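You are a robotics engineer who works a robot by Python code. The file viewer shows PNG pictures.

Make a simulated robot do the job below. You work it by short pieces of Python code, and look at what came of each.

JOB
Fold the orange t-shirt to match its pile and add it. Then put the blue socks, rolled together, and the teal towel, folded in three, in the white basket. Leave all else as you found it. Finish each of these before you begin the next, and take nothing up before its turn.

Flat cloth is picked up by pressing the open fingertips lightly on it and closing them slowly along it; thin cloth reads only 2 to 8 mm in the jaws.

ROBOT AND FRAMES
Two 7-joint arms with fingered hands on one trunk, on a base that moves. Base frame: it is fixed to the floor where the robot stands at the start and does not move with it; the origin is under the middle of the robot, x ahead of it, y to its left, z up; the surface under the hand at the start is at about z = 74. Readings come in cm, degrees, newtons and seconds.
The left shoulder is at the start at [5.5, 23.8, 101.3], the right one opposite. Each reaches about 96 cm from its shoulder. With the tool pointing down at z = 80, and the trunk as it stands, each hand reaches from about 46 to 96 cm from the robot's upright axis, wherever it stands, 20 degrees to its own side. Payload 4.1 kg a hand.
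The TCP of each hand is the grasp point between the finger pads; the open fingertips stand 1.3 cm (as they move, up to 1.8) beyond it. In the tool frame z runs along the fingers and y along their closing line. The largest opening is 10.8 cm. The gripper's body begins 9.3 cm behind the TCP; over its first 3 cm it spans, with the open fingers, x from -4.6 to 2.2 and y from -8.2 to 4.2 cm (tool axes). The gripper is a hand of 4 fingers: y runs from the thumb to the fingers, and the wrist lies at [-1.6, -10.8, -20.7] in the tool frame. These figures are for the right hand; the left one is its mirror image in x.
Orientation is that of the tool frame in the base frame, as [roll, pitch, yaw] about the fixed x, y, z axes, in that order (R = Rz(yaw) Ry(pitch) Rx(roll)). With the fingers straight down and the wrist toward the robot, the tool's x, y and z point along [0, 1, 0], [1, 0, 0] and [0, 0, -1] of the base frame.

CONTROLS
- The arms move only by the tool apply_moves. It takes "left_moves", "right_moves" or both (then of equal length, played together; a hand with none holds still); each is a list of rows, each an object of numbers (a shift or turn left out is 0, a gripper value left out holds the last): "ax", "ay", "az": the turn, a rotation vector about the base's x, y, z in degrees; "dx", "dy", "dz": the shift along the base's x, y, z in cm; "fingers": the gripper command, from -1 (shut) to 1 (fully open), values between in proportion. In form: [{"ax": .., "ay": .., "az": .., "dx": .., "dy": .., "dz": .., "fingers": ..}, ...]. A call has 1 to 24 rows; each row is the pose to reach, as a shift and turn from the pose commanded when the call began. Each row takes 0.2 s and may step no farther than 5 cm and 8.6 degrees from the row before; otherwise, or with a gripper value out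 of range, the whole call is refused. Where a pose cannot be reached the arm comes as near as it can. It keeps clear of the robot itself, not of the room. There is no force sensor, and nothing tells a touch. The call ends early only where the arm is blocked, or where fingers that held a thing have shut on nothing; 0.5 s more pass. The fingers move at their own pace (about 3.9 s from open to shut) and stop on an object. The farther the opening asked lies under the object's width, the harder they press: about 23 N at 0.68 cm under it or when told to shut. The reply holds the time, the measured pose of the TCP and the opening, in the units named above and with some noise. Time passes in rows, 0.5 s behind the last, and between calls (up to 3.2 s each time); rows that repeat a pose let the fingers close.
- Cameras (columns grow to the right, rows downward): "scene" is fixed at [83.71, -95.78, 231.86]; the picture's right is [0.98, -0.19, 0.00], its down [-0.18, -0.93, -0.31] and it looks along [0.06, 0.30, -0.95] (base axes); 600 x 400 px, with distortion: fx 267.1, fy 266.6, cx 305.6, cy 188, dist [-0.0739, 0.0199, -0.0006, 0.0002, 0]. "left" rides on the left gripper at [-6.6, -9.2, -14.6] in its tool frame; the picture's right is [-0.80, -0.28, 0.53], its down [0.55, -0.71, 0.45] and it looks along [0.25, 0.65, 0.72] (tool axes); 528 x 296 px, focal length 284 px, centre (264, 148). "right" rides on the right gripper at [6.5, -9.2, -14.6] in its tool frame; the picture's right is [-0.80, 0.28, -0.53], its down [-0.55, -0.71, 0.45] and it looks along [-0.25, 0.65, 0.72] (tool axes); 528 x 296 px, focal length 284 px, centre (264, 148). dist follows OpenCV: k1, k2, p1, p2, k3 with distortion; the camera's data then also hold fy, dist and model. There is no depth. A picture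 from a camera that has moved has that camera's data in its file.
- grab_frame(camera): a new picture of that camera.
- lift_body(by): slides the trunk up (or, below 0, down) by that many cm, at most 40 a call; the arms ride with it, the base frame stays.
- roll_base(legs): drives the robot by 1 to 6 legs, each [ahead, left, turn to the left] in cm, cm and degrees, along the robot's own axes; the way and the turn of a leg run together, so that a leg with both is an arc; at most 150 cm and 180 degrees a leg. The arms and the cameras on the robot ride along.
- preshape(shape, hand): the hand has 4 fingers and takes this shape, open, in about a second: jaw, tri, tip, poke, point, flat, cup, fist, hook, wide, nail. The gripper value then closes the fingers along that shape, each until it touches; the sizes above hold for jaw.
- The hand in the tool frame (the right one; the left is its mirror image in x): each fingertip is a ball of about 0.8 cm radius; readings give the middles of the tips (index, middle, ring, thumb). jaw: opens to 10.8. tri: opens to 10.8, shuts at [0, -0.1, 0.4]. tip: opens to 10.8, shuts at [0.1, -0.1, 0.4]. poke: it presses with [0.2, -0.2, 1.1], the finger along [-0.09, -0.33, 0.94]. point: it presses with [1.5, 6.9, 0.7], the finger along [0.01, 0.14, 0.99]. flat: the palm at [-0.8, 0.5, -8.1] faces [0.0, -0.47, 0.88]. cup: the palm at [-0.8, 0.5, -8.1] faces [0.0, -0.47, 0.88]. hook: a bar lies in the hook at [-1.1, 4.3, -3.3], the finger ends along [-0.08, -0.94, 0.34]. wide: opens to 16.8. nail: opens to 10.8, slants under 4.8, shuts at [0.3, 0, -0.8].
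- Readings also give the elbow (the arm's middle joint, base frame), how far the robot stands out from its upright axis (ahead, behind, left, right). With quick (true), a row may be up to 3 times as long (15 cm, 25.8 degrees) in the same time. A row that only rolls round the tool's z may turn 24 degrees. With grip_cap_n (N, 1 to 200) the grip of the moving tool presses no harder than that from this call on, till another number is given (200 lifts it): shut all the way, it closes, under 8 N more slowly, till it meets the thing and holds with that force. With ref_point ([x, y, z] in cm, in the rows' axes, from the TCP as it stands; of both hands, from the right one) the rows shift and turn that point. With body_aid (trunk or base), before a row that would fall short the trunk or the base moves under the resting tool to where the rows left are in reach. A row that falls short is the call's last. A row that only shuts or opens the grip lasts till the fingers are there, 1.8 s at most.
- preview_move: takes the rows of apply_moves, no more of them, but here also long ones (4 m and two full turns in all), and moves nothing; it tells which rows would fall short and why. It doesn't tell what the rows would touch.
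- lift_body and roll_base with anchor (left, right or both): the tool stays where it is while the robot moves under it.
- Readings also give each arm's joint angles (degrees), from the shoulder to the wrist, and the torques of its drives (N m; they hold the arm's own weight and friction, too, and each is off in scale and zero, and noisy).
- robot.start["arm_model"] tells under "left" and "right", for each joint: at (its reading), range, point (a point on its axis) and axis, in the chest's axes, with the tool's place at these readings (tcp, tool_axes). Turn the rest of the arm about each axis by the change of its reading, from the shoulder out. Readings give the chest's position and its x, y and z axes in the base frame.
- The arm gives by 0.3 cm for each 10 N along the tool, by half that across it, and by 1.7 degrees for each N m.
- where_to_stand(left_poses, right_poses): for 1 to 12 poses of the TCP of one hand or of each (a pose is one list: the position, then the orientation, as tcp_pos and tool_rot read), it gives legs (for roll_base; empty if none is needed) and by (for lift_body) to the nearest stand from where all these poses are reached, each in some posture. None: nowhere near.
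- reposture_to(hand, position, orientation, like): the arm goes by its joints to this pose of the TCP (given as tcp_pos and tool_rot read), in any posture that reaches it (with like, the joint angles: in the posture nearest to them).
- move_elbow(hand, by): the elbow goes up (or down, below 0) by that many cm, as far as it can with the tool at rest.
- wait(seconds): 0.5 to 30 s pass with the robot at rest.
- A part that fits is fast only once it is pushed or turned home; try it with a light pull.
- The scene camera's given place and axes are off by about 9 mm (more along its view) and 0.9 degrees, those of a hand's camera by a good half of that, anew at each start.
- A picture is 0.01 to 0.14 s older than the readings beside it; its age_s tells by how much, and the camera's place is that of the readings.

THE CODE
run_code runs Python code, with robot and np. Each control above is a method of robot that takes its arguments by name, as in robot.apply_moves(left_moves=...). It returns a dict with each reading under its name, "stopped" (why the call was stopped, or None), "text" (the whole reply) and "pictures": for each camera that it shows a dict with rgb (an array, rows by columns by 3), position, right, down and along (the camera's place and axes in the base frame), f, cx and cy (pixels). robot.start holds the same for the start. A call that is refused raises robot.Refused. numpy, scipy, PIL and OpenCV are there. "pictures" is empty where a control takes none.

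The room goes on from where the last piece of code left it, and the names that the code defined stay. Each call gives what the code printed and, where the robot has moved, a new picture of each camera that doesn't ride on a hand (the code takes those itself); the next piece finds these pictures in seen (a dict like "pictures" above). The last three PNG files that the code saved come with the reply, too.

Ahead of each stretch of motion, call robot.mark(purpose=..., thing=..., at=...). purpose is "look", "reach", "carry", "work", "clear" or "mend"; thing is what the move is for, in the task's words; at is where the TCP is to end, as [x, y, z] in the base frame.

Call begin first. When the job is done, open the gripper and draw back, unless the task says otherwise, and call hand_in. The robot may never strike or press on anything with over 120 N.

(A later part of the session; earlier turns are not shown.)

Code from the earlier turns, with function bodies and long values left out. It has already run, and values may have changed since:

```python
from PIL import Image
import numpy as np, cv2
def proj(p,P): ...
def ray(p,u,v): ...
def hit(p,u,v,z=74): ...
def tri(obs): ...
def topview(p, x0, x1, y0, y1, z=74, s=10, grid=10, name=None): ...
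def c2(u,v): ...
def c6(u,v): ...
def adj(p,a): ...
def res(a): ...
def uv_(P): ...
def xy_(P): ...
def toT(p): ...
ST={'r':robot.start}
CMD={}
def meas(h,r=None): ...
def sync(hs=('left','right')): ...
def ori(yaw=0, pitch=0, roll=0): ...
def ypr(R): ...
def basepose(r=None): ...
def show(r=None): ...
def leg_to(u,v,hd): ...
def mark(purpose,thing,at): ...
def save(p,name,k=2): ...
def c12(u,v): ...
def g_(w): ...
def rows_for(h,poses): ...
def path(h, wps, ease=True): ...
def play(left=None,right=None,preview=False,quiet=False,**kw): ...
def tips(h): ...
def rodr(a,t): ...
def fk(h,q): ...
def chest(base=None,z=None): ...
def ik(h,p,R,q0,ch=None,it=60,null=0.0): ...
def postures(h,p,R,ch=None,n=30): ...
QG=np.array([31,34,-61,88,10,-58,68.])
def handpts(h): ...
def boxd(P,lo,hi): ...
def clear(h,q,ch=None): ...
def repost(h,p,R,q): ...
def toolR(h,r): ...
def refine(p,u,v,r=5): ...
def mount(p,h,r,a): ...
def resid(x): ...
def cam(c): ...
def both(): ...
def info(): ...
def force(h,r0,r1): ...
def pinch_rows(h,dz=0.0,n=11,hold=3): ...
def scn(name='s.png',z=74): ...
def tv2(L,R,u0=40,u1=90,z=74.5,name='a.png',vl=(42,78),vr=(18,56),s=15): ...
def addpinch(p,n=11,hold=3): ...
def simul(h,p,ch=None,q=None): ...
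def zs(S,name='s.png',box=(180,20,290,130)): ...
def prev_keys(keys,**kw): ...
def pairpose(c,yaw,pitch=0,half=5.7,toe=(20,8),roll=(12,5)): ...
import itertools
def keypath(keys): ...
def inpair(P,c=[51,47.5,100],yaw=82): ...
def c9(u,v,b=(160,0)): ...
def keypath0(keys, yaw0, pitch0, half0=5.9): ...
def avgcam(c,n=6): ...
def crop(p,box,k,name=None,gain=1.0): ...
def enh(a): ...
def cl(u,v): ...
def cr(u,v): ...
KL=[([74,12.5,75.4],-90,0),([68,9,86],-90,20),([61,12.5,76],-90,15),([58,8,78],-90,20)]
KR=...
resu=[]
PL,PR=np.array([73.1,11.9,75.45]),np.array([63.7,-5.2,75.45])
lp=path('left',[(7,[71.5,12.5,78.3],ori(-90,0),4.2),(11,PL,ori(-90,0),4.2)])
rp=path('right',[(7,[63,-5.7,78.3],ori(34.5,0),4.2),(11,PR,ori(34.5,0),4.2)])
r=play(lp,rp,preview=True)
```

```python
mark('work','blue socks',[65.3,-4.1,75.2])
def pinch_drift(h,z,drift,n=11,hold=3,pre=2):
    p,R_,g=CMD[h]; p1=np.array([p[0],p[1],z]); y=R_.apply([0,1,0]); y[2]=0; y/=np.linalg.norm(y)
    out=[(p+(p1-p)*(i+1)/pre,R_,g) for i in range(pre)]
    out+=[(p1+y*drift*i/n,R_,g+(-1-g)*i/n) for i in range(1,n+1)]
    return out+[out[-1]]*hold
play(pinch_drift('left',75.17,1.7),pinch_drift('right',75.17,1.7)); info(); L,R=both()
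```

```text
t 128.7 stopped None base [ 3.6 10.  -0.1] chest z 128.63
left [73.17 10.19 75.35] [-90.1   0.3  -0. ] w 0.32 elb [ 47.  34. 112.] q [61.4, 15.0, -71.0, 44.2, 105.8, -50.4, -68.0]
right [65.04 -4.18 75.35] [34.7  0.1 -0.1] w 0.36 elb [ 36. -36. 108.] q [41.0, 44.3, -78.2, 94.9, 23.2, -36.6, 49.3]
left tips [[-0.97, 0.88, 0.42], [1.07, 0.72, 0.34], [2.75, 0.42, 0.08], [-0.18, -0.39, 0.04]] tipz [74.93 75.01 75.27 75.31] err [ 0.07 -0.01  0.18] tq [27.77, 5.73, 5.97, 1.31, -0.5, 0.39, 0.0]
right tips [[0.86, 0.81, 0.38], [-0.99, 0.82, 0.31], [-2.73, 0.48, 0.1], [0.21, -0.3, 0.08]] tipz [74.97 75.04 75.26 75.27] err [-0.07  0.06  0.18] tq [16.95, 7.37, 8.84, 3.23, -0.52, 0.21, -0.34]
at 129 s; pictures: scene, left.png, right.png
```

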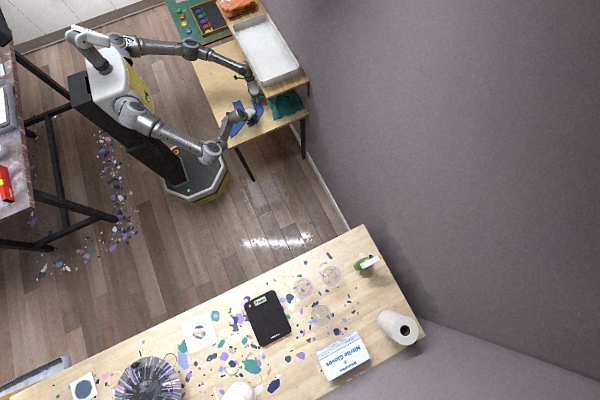

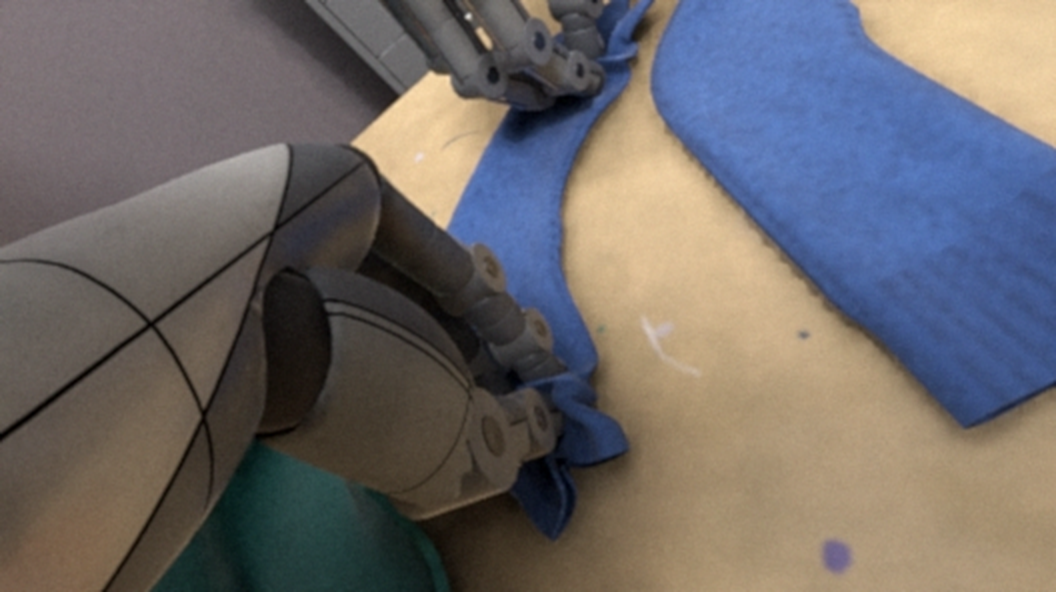

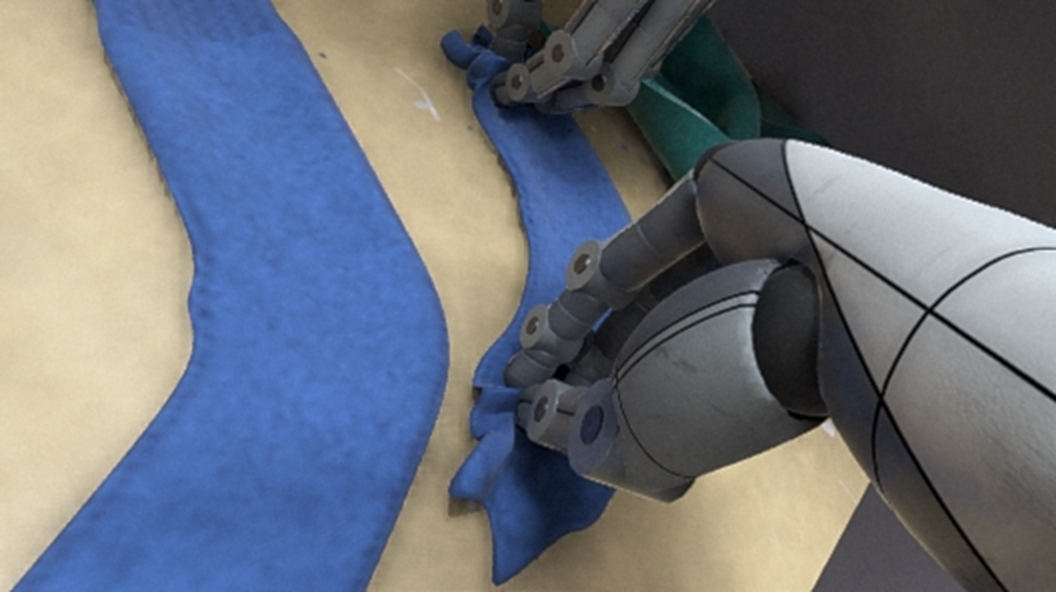

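```python
PL,PR=CMD['left'][0].copy(),CMD['right'][0].copy()
mark('work','blue socks',PR+[-12.7,0,1.2])
W=[(4,[-1.5,0,3.2],8),(10,[-7,-1.2,7.5],15),(15,[-10.3,-1.2,4.5],10),(20,[-12.7,0,1.2],3)]
lp=path('left',[(k,PL+d,ori(-90,pt),None) for k,d,pt in W]); rp=path('right',[(k,PR+d,ori(34.5,pt*0.5),None) for k,d,pt in W])
simul('left',lp);simul('right',rp)
play(lp,rp); L,R=both()
a=topview(L,40,80,-18,24,74.8,13,grid=5); b=topview(R,40,80,-18,24,74.8,13,grid=5); Image.fromarray(np.hstack([a,b])).save('a.png')
```

```text
left margin 38 err 0.0 shelf 1.3 q [ 57.  34. -86.  89.  87. -31. -34.]
right margin 27 err 0.0 shelf 14.5 q [ 27.  50. -75. 114.   6. -46.  57.]
t 133.8 stopped None base [ 3.5 10.  -0.1] chest z 128.57
left [60.44 10.28 76.33] [-89.9   3.    0.2] w 0.0 elb [ 45.  47. 114.] q [59.5, 34.4, -89.7, 90.2, 87.0, -27.9, -31.9]
right [52.37 -4.18 76.39] [34.5  1.5 -0.1] w 0.0 elb [ 27. -40. 106.] q [26.1, 50.2, -74.6, 114.7, 5.3, -46.4, 56.4]
at 135 s; pictures: scene, left.png, right.png, a.png
```

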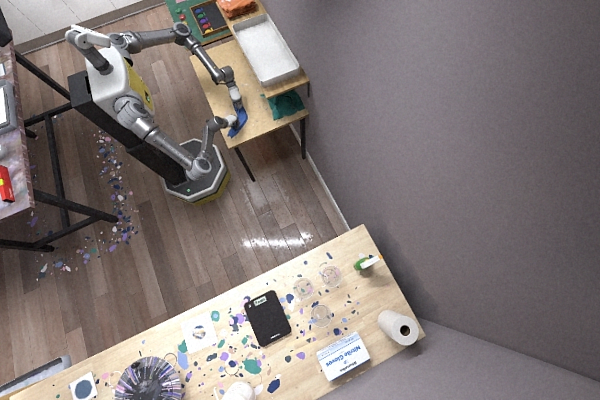

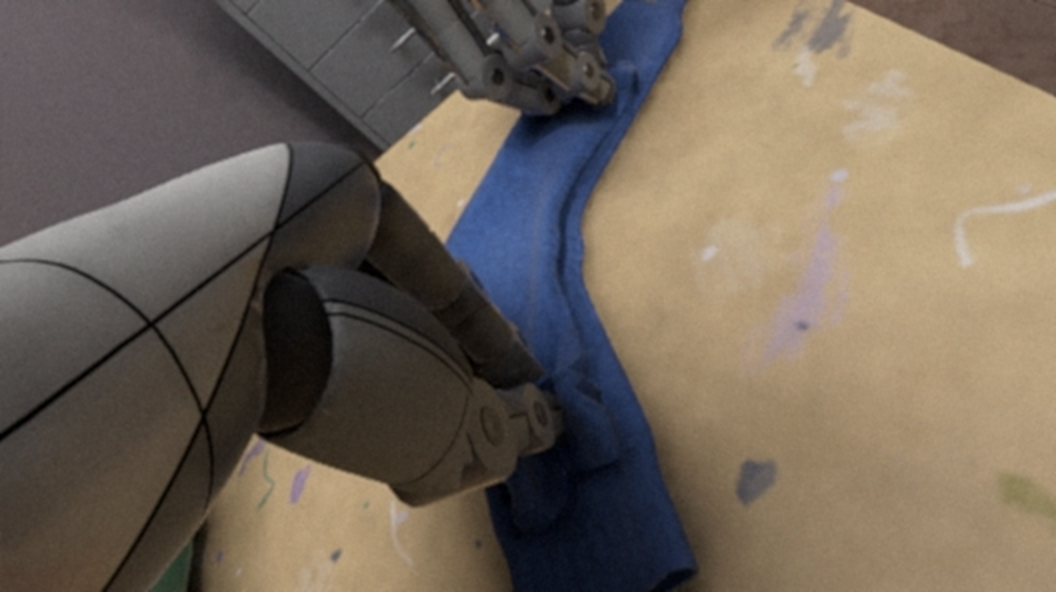

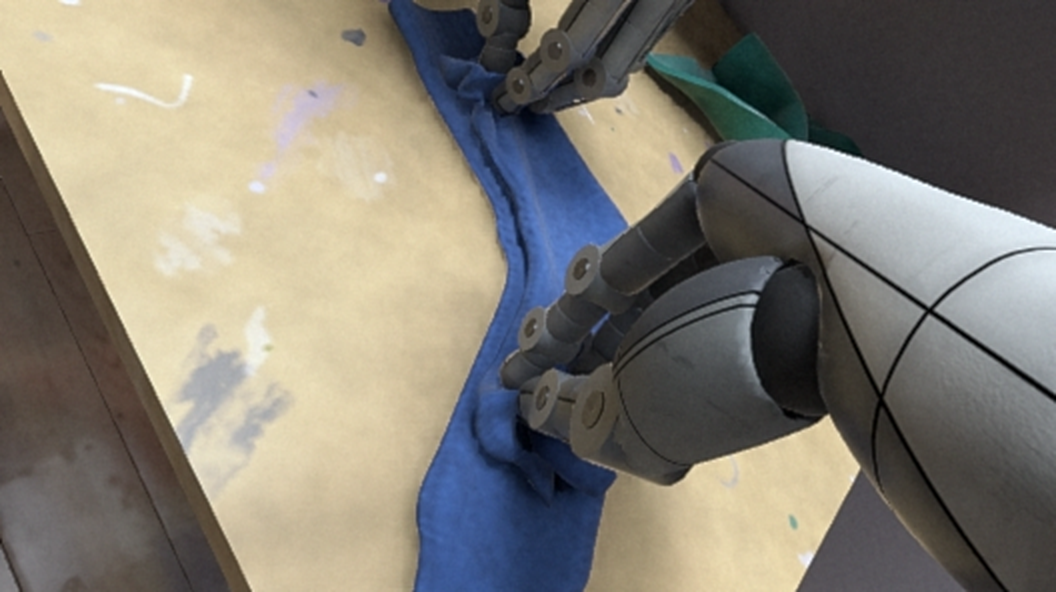

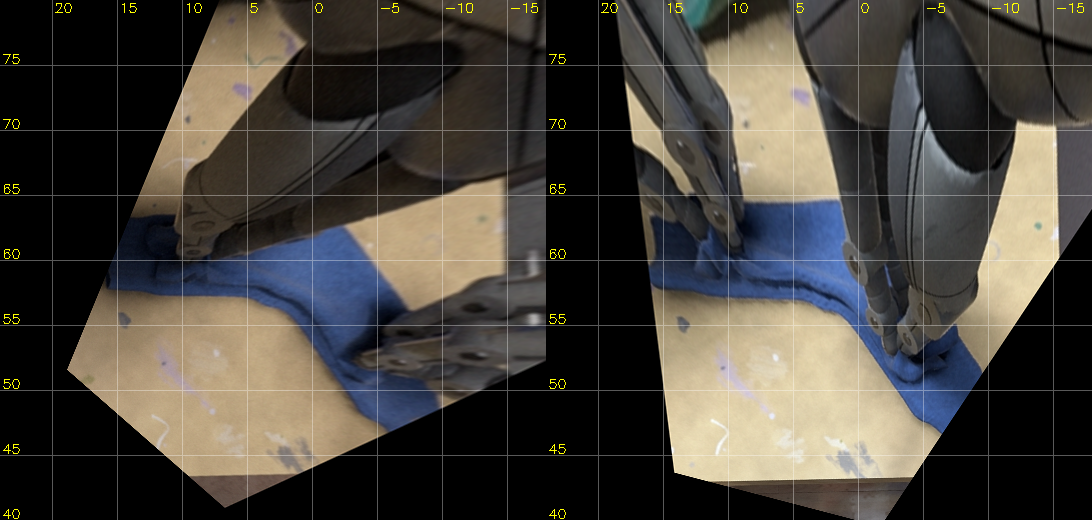

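```python
mark('clear','blue socks',[48,-8,82])
PL,PR=CMD['left'][0].copy(),CMD['right'][0].copy()
dR=np.array([np.cos(np.radians(34.5)),np.sin(np.radians(34.5)),0]); dL=np.array([0,-1.,0])
PL2=np.array([PL[0]-0.3,PL[1],75.75]); PR2=np.array([PR[0]-0.3,PR[1],75.75])
lp=path('left',[(2,PL2,ori(-90,0),None),(13,PL2-1.8*dL,None,4.2),(17,PL2-3*dL+[0,0,3],None,4.2),(24,[56,19,85],ori(-80,5),4.2)],ease=False)
rp=path('right',[(2,PR2,ori(34.5,0),None),(13,PR2-1.8*dR,None,4.2),(17,PR2-2.5*dR+[0,0,2.5],None,4.2),(24,[49,-8.5,81],ori(34.5,0),4.2)],ease=False)
simul('left',lp);simul('right',rp)
play(lp,rp); L,R=both()
a=topview(L,40,80,-18,24,74.8,13,grid=5); b=topview(R,40,80,-18,24,74.8,13,grid=5); Image.fromarray(np.hstack([a,b])).save('a.png')
```

```text
left margin 29 err 0.0 shelf 9.0 q [ 56.  55. -87. 115.  67. -26.  -6.]
right margin 18 err 0.0 shelf 24.0 q [ 25.  60. -74. 126.   8. -48.  57.]
t 140.7 stopped None base [ 3.5 10.  -0.1] chest z 128.58
left [56.   19.04 85.03] [-80.    4.8   0.1] w 4.05 elb [ 39.  59. 118.] q [55.5, 55.2, -86.3, 115.6, 65.3, -27.2, -5.4]
right [48.96 -8.4  81.02] [34.4  0.1  0. ] w 4.12 elb [ 25. -45. 110.] q [25.1, 60.4, -74.3, 126.1, 7.3, -48.3, 57.2]
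at 141 s; pictures: scene, left.png, right.png, a.png
```

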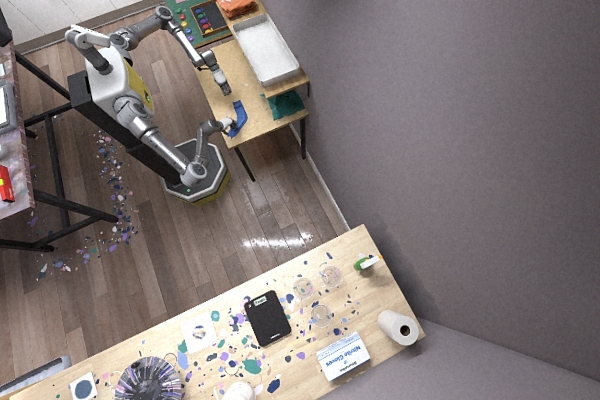

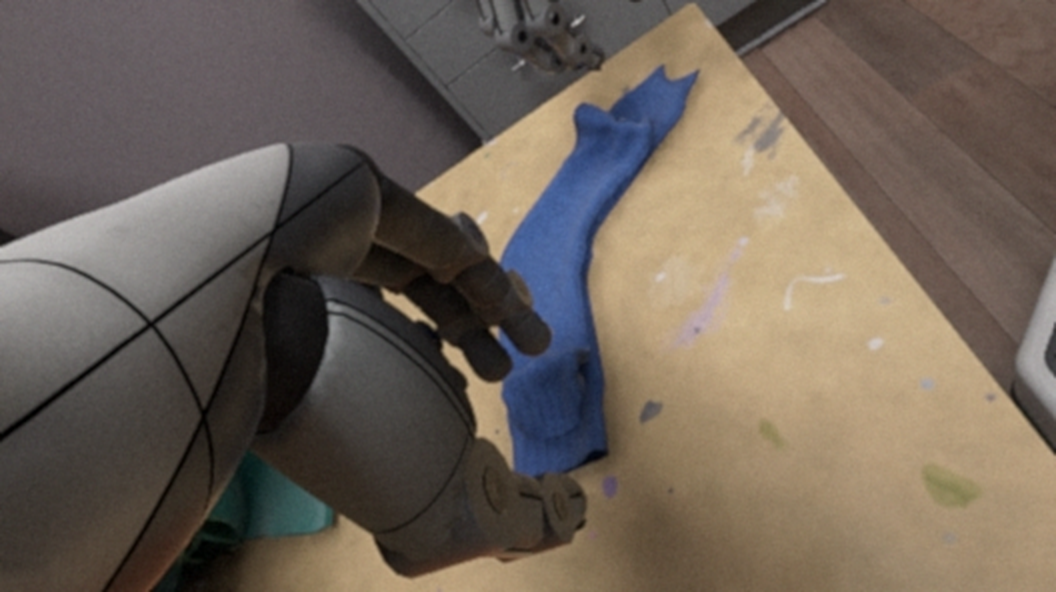

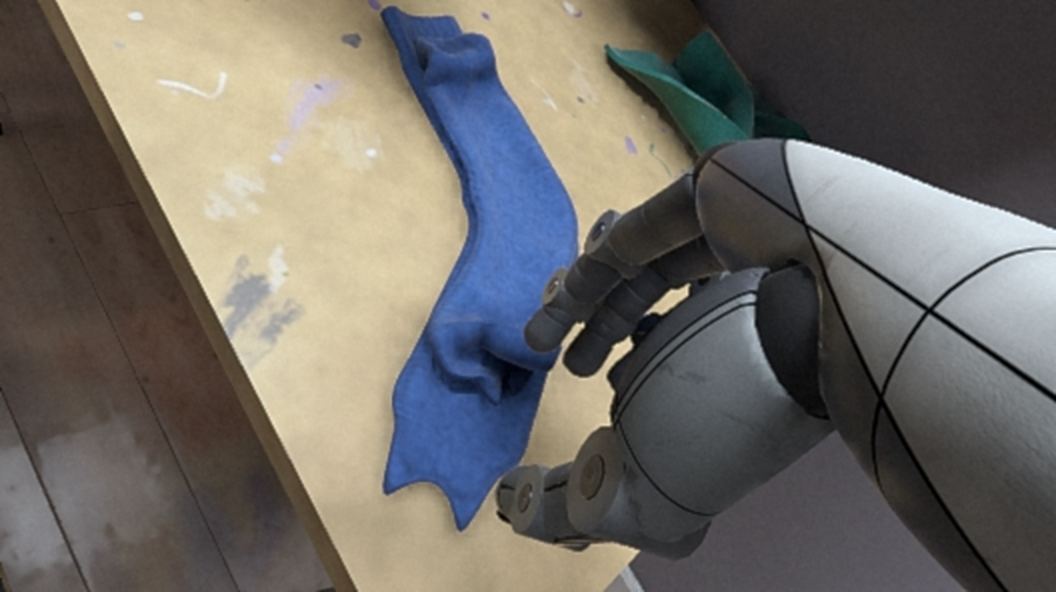

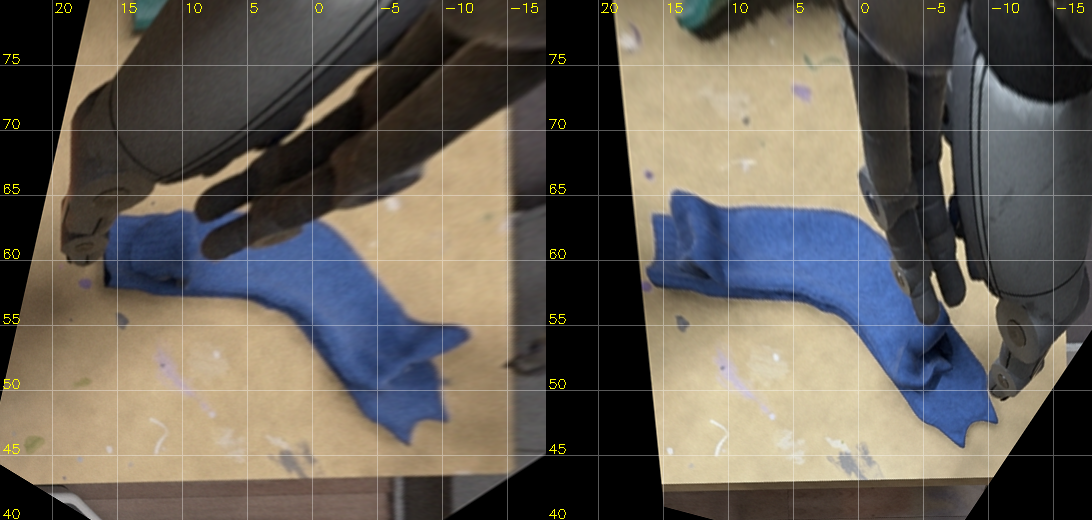

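```python
for nm,a,b in [('toe tipR',(662,67),(462,530)),('toe tipL',(698,71),(385,490)),('notch',(672,81),(425,484)),('bunchR',(583,106),(555,352)),('bunchL',(648,125),(433,345)),('cuffhumpL',(585,352),(418,42)),('cuffA L',(606,455),(384,12))]:
    X,e=tri([(L,*c2(*a)),(R,*c2(*b))]); print(nm,X.round(1),e,hit(R,*c2(*b),74.3).round(1))
for uv in [(497,402),(440,375),(490,345),(470,322),(397,390),(527,450),(468,215),(577,240)]: print(uv,hit(R,*c2(*uv),74.5).round(1),hit(R,*c2(*uv),76).round(1))
Image.fromarray(enh(crop(R,(170,130,310,280),6))).save('a.png'); Image.fromarray(enh(crop(L,(230,20,370,250),4))).save('b.png')
```

```text
toe tipR [ 47.7 -10.8  74.4] [0.04 0.04] [ 47.8 -10.8  74.3]
toe tipL [45.8 -8.  74.3] [0.03 0.03] [45.9 -8.  74.3]
notch [47.5 -8.6 74.3] [0.1 0.1] [47.4 -8.6 74.3]
bunchR [53.3 -6.6 77.9] [0.12 0.12] [56.8 -6.4 74.3]
bunchL [50.  -3.9 75.6] [0.1 0.1] [50.7 -3.6 74.3]
cuffhumpL [57.2 11.4 76.9] [0.05 0.05] [60.  14.1 74.3]
cuffA L [58.3 15.8 74.7] [0.14 0.14] [58.8 16.3 74.3]
(497, 402) [52.  -7.2 74.5] [51.  -7.2 76. ]
(440, 375) [50.1 -5.  74.5] [49.2 -5.2 76. ]
(490, 345) [53.3 -4.7 74.5] [52.1 -4.9 76. ]
(470, 322) [52.9 -3.3 74.5] [51.8 -3.6 76. ]
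(397, 390) [48.1 -4.8 74.5] [47.3 -5.  76. ]
(527, 450) [52.2 -9.6 74.5] [51.1 -9.5 76. ]
(468, 215) [56.2  2.  74.5] [54.9  1.3 76. ]
(577, 240) [62.6 -1.1 74.5] [60.8 -1.6 76. ]
at 141 s; pictures: a.png, b.png
```

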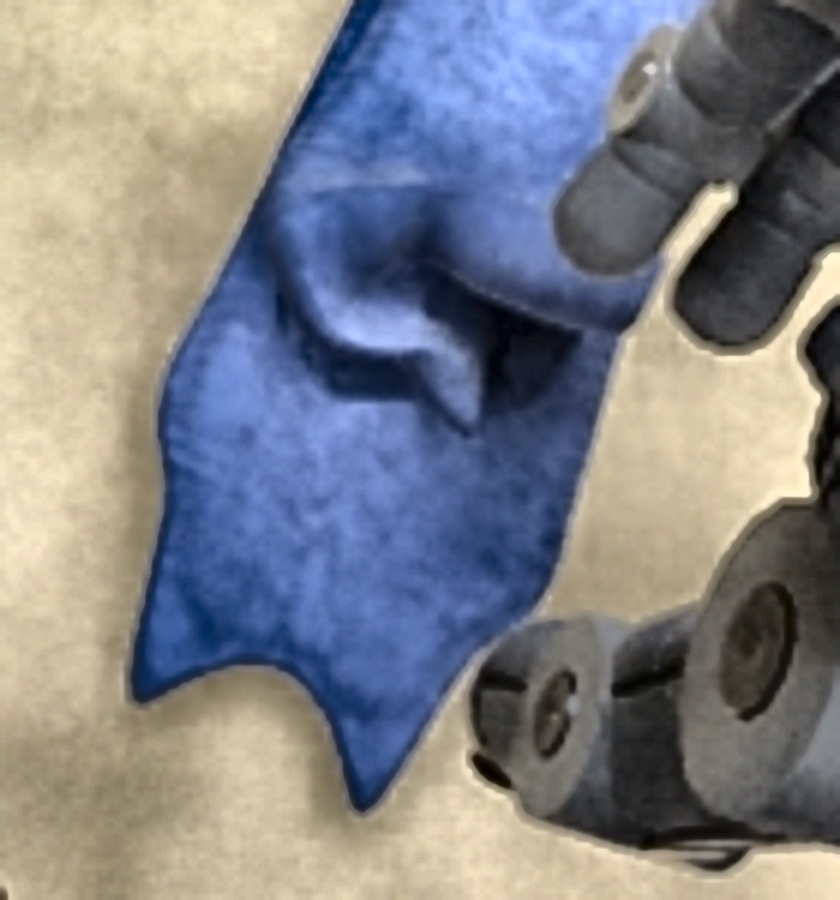

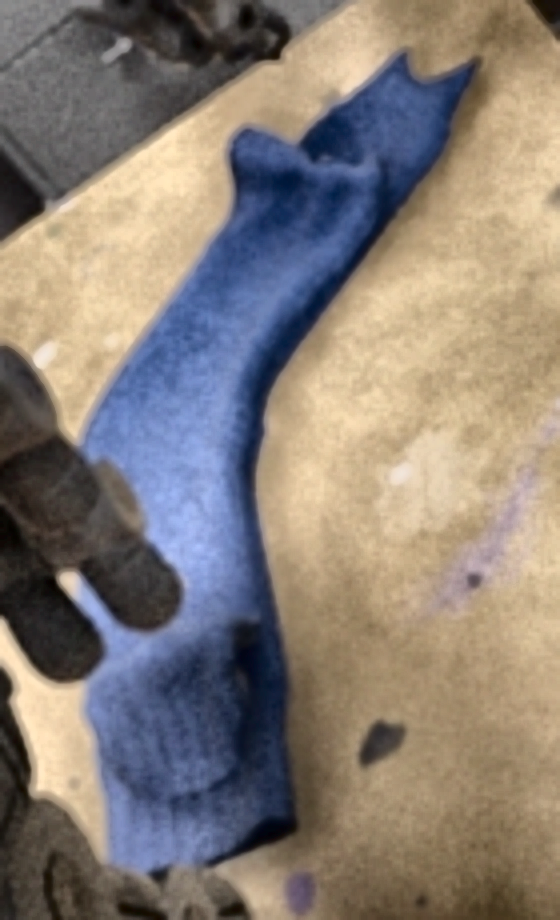

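```python
mark('mend','blue socks',[51,-6,75.3])
PL=np.array([60.4,10.1,75.3]); PR=np.array([52.75,-4.7,75.3]); oL=ori(-90,1.5); oR=ori(34.5,1.5)
lp=path('left',[(6,PL+[0,0.3,4],oL,3.6),(10,PL,oL,3.6)]); rp=path('right',[(5,PR+[0,0,4.5],oR,3.6),(10,PR,oR,3.6)])
def spread(p,d,w0,w1,n=10):
    P,R_,g=p[-1]; return p+[(P-d*(w1-w0)/2*i/n,R_,g_(w0+(w1-w0)*i/n)) for i in range(1,n+1)]+[(P-d*(w1-w0)/2,R_,g_(w1))]*3
play(spread(lp,dL,3.6,6.8),spread(rp,dR,3.6,8.0)); info(); L,R=both()
```

```text
t 145.9 stopped None base [ 3.6 10.  -0.1] chest z 128.69
left [60.4  11.58 75.48] [-90.    1.7  -0.1] w 4.29 elb [ 45.  47. 114.] q [59.4, 34.7, -90.5, 89.3, 88.3, -28.2, -33.6]
right [50.92 -5.81 75.42] [34.6  1.8 -0.1] w 8.0 elb [ 25. -41. 106.] q [23.1, 51.9, -74.3, 114.5, 2.5, -43.7, 56.8]
left tips [[-0.77, 3.01, 0.38], [1.02, 3.19, 0.39], [2.81, 2.72, 0.04], [0.14, -2.34, 0.14]] tipz [75.19 75.18 75.52 75.27] err [ 0.   -0.12  0.18] tq [24.65, 9.48, 8.49, -0.07, -0.55, 0.09, -0.04]
right tips [[0.95, 4.7, 0.44], [-0.98, 4.79, 0.35], [-2.81, 4.76, 0.06], [-0.44, -4.72, 0.26]] tipz [75.13 75.22 75.51 75.01] err [-0.02  0.13  0.12] tq [10.84, 9.96, 7.2, 4.77, -0.45, -0.17, -0.31]
at 146 s; pictures: scene, left.png, right.png
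```

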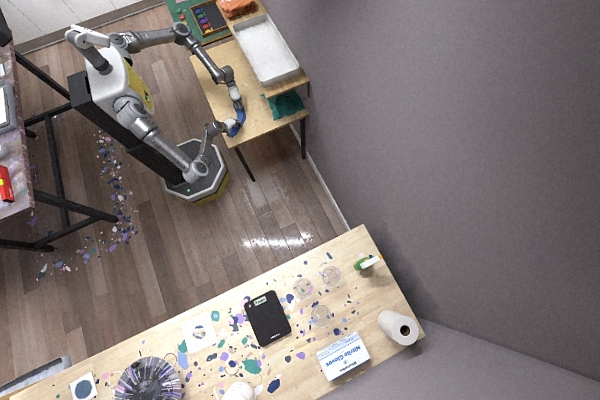

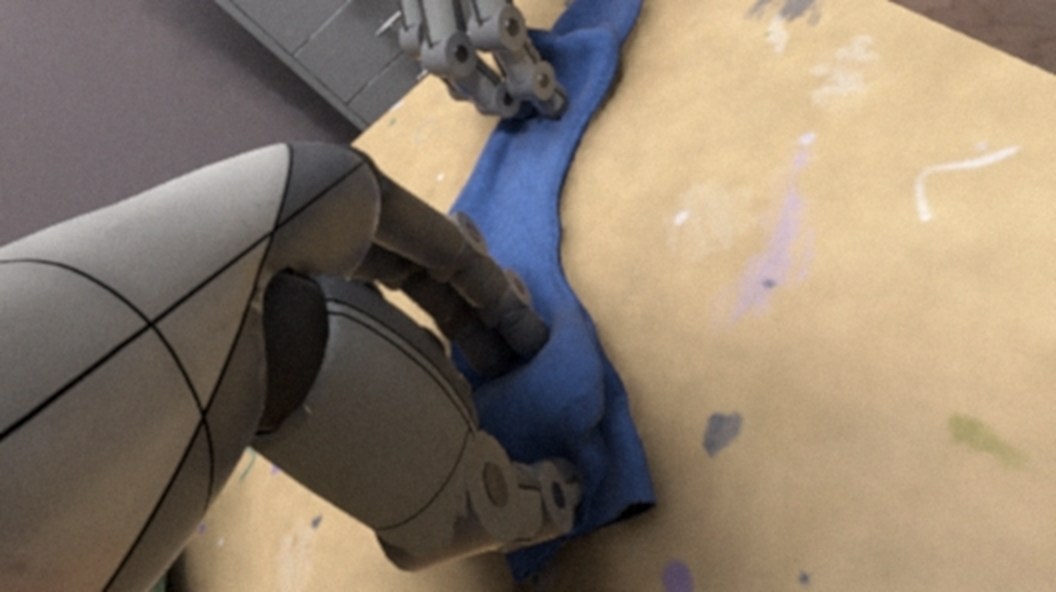

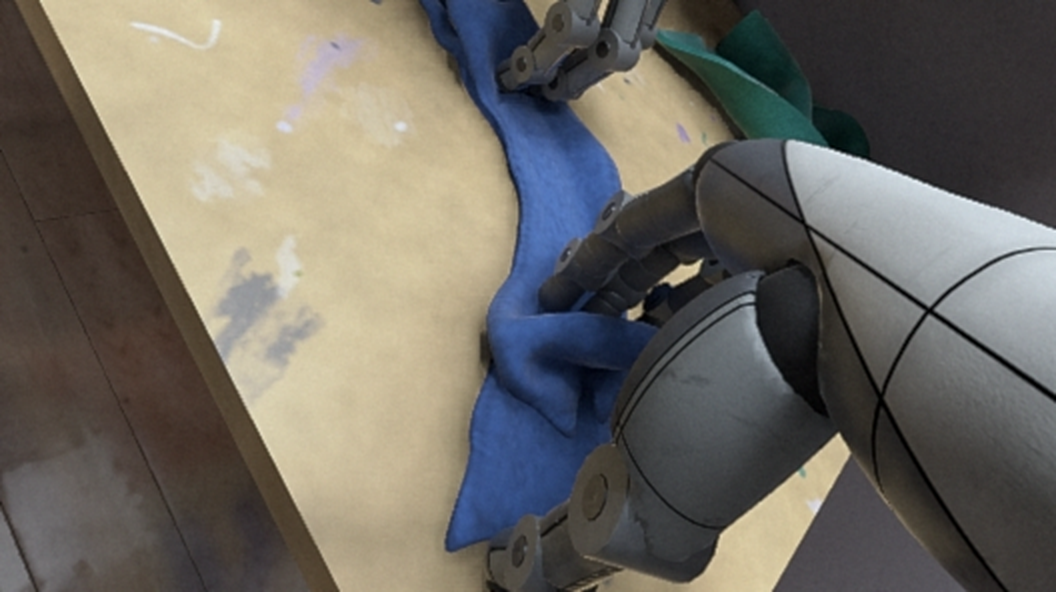

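```python
mark('reach','blue socks',[60.5,14,75.3])
PL,PR=CMD['left'][0].copy(),CMD['right'][0].copy()
lp=path('left',[(3,PL+[0,0,1.8],None,4.4),(10,[58.5,16,81],ori(-90,0),3.0)])
rp=path('right',[(3,PR+[0,0,2.5],None,8),(10,[50,-11,84],ori(45,0),4.6)])
play(lp,rp); L,R=both()
def tvs(L,R,z=74.8,u=(40,72),v=(-15,22),s=15):
    a=topview(L,*u,*v,z,s,grid=5); b=topview(R,*u,*v,z,s,grid=5); Image.fromarray(np.hstack([a,b])).save('a.png')
tvs(L,R)
```

```text
t 148.8 stopped None base [ 3.5 10.  -0.1] chest z 128.63
left [58.55 15.98 81.03] [-89.9   0.1   0.2] w 3.02 elb [ 44.  53. 119.] q [62.6, 45.0, -91.8, 103.2, 82.4, -29.5, -24.5]
right [ 49.97 -10.94  84.05] [45.   0.2  0.1] w 4.24 elb [ 27. -47. 117.] q [33.1, 68.8, -78.6, 127.8, 17.8, -37.4, 47.3]
at 149 s; pictures: scene, left.png, right.png, a.png
```

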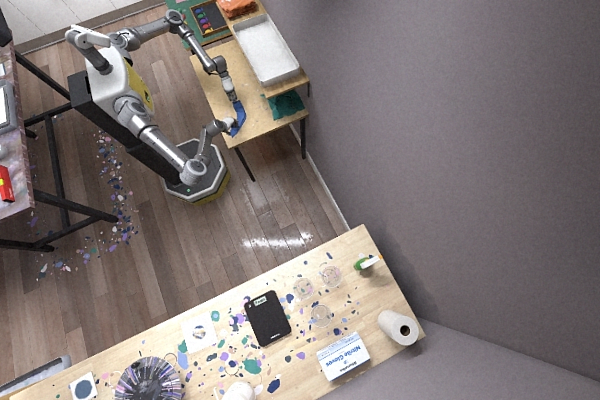

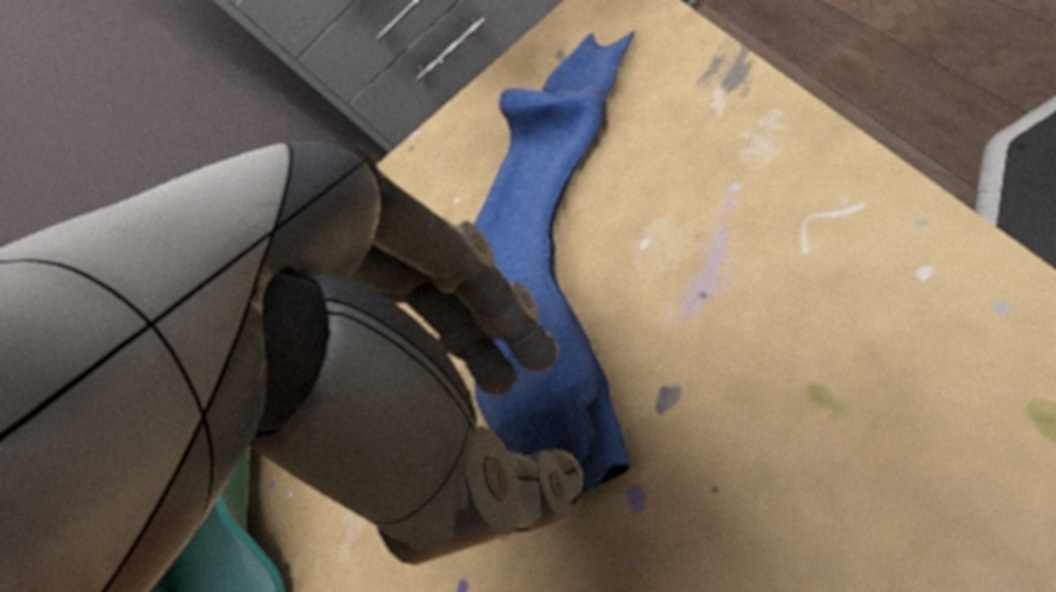

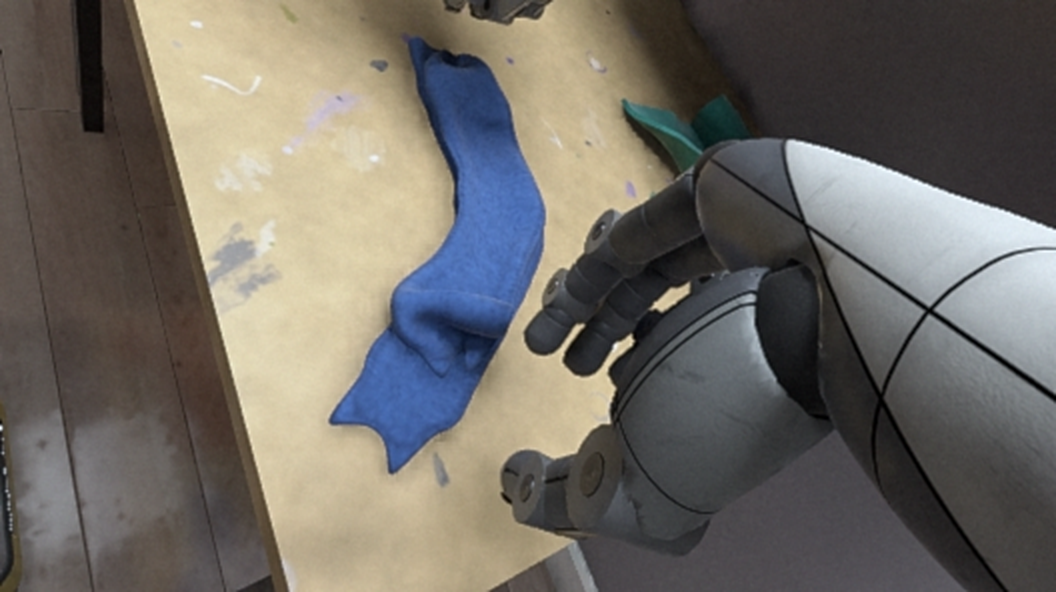

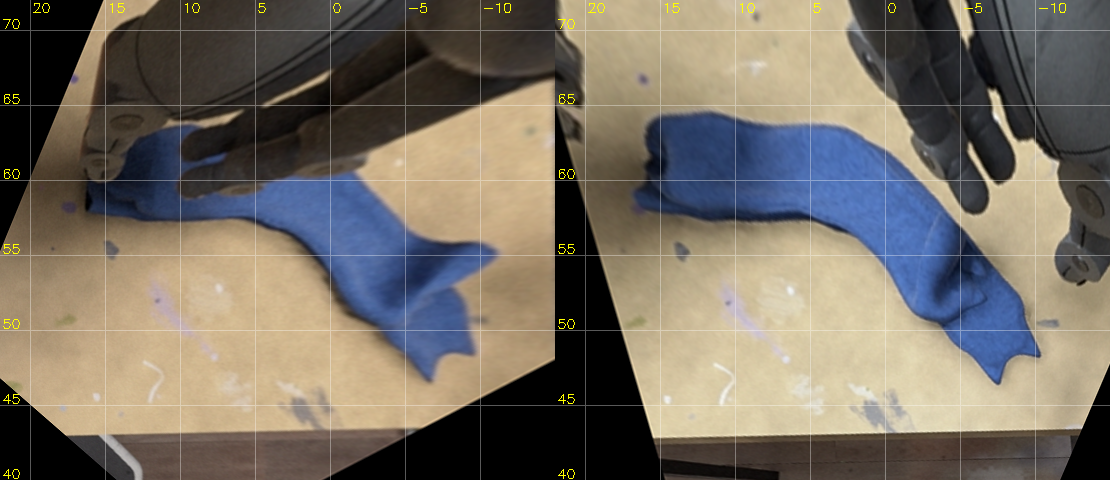

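```python
mark('work','blue socks',[60.3,12.2,75.3])
PL=np.array([60.3,13.0,75.22])
lp=path('left',[(4,PL+[0,0.2,2.2],ori(-90,1),2.6),(7,PL,ori(-90,1),2.6)])
P,R_,g=lp[-1]; n=8
lp+=[(P+dL*0.9*i/n,R_,g+(-1-g)*i/n) for i in range(1,n+1)]; lp+=[lp[-1]]*4
play(lp); info(); L,R=both()
```

```text
t 153.1 stopped None base [ 3.5 10.  -0.1] chest z 128.64
left [60.34 12.02 75.5 ] [-90.1   1.3   0. ] w 0.59 elb [ 45.  47. 114.] q [60.1, 35.1, -91.6, 89.7, 88.4, -27.8, -33.3]
right [ 49.96 -10.94  84.04] [44.9  0.2  0.1] w 4.5 elb [ 27. -47. 117.] q [33.2, 68.7, -78.6, 127.7, 17.9, -37.4, 47.3]
left tips [[-0.73, 1.09, 0.35], [1.0, 0.68, 0.25], [2.7, 0.47, 0.06], [-0.2, -0.37, 0.03]] tipz [75.17 75.27 75.45 75.46] err [ 0.04 -0.08  0.28] tq [22.71, 6.18, 7.93, 0.98, -0.54, 0.36, 0.03]
right tips [[0.8, 3.11, 0.43], [-1.06, 3.06, 0.46], [-2.83, 3.05, -0.05], [-0.28, -2.99, 0.29]] tipz [83.62 83.59 84.1  83.74] err [-0.04  0.06  0.04] tq [13.01, 12.09, 9.26, 4.79, -0.85, 0.38, -0.32]
at 153 s; pictures: scene, left.png, right.png
```

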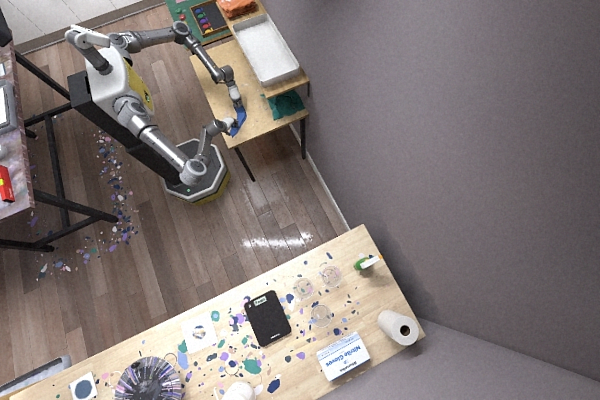

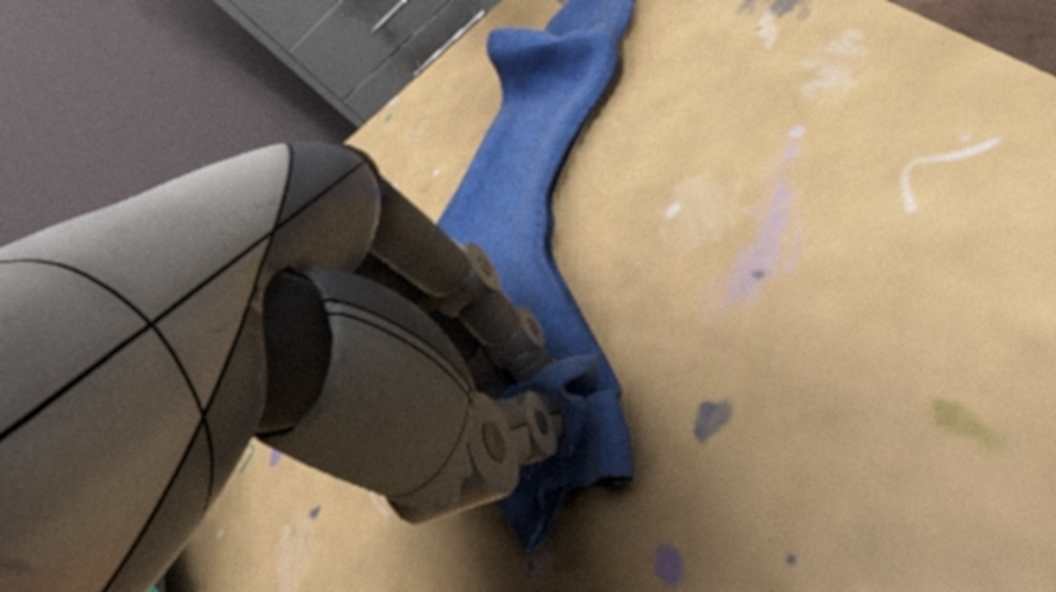

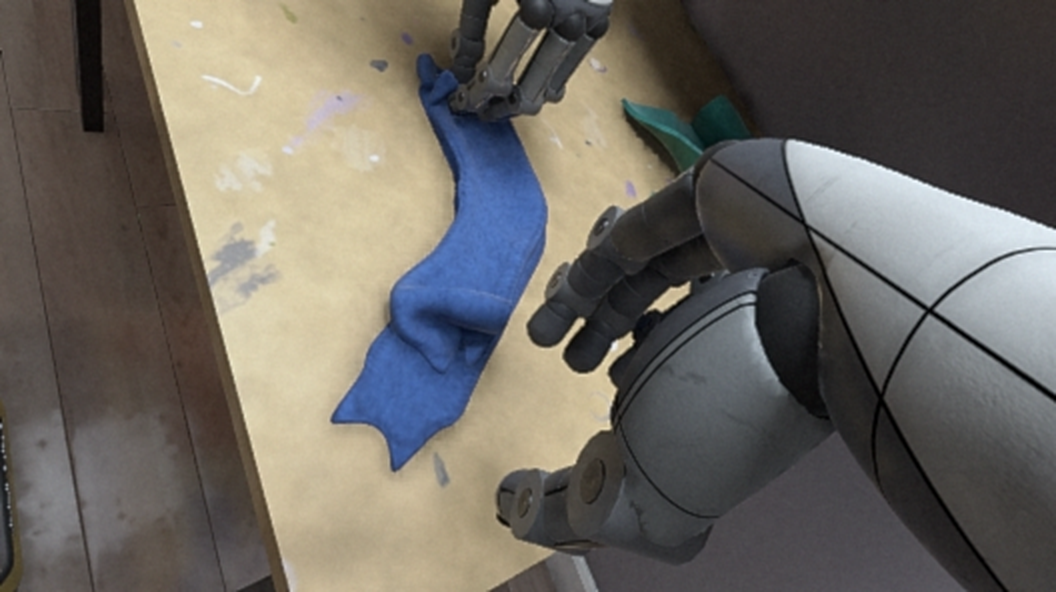

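```python
mark('work','blue socks',[60.3,5,77])
lp=path('left',[(5,[60.3,11.2,78.3],ori(-90,-5),None),(10,[60.3,8.3,79.3],ori(-90,-20),None)])
simul('left',lp)
play(lp); L,R=both()
Image.fromarray(np.hstack([enh(crop(L,(210,130,340,296),4)),enh(crop(R,(170,0,300,166),4))])).save('a.png')
```

```text
left margin 48 err 0.0 shelf 8.2 q [ 72.  25. -98.  89.  76. -45.  -8.]
t 155.6 stopped None base [ 3.5 10.  -0.1] chest z 128.62
left [60.27  8.28 79.32] [-90.  -19.8   0. ] w 0.27 elb [ 49.  39. 119.] q [72.0, 25.4, -98.5, 90.2, 75.4, -45.2, -6.6]
right [ 49.98 -10.94  84.04] [44.9  0.1  0.1] w 4.5 elb [ 27. -47. 117.] q [33.1, 68.7, -78.6, 127.8, 17.8, -37.6, 47.4]
at 156 s; pictures: scene, left.png, right.png, a.png
```

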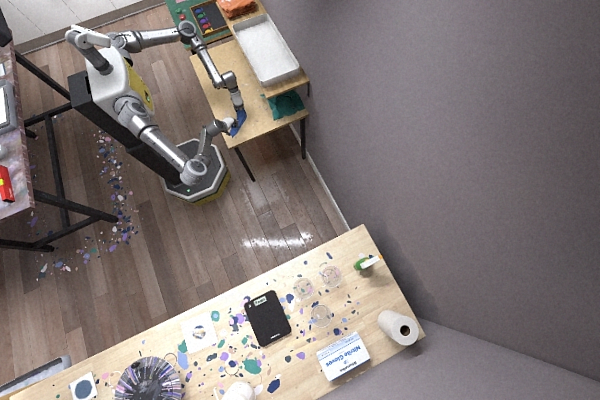

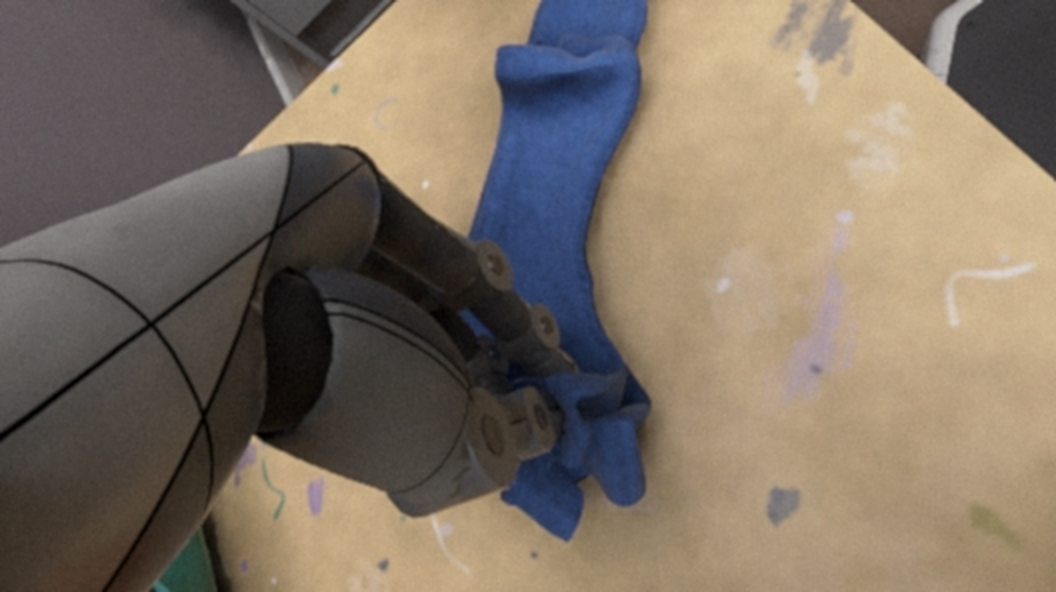

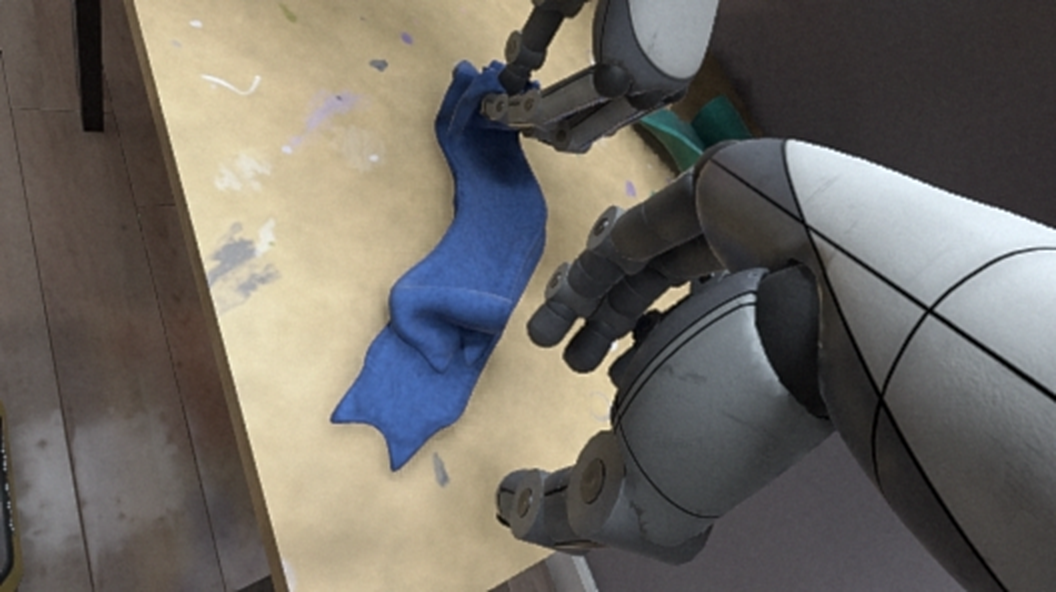

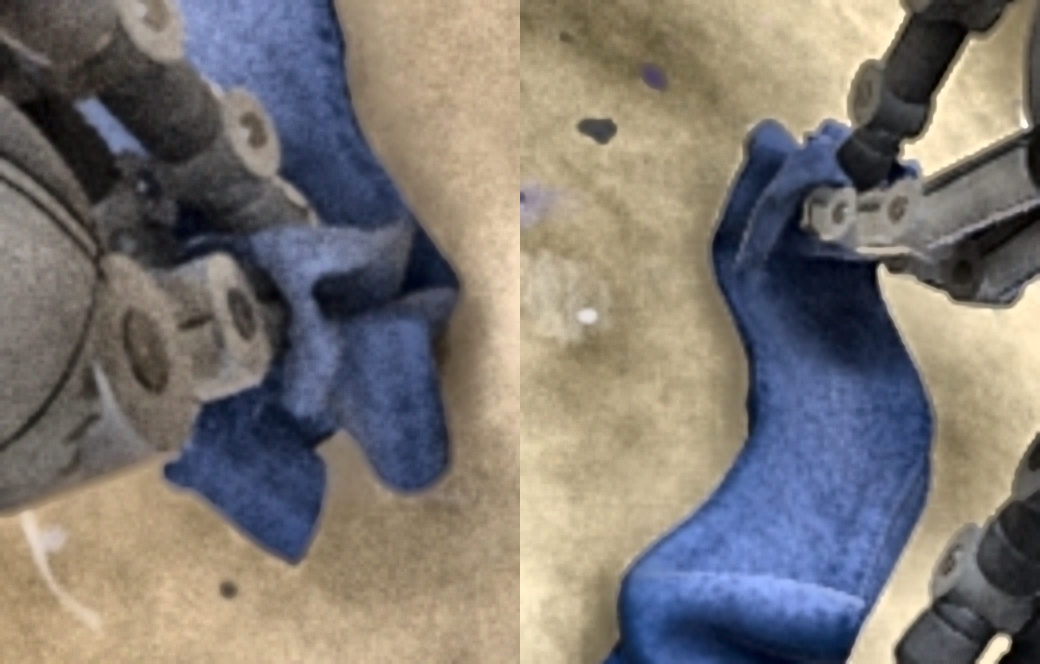

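```python
lp=path('left',[(5,[60.2,5.2,78.6],ori(-92,-36),None),(9,[60.1,3.8,77.3],ori(-94,-42),None),(15,[60.1,3.3,77.8],None,2.4),(19,[60,1.5,80.5],ori(-94,-30),3.2),(24,[59.5,5,83.5],ori(-92,-8),4.0)],ease=False)
simul('left',lp)
play(lp); L,R=both(); tvs(L,R,75.5)
```

```text
left margin 26 err 0.0 shelf 8.2 q [ 71.  30. -93.  96.  78. -39. -11.]
t 161.9 stopped None base [ 3.5 10.  -0.1] chest z 128.51
left [59.47  5.08 83.47] [-92.1  -8.    0. ] w 3.97 elb [ 49.  42. 119.] q [70.4, 29.8, -92.2, 96.5, 76.9, -40.0, -10.4]
right [ 49.98 -10.94  84.03] [44.9  0.1  0.1] w 4.5 elb [ 27. -47. 117.] q [33.2, 68.8, -78.6, 127.9, 17.9, -37.6, 47.4]
at 162 s; pictures: scene, left.png, right.png, a.png
```

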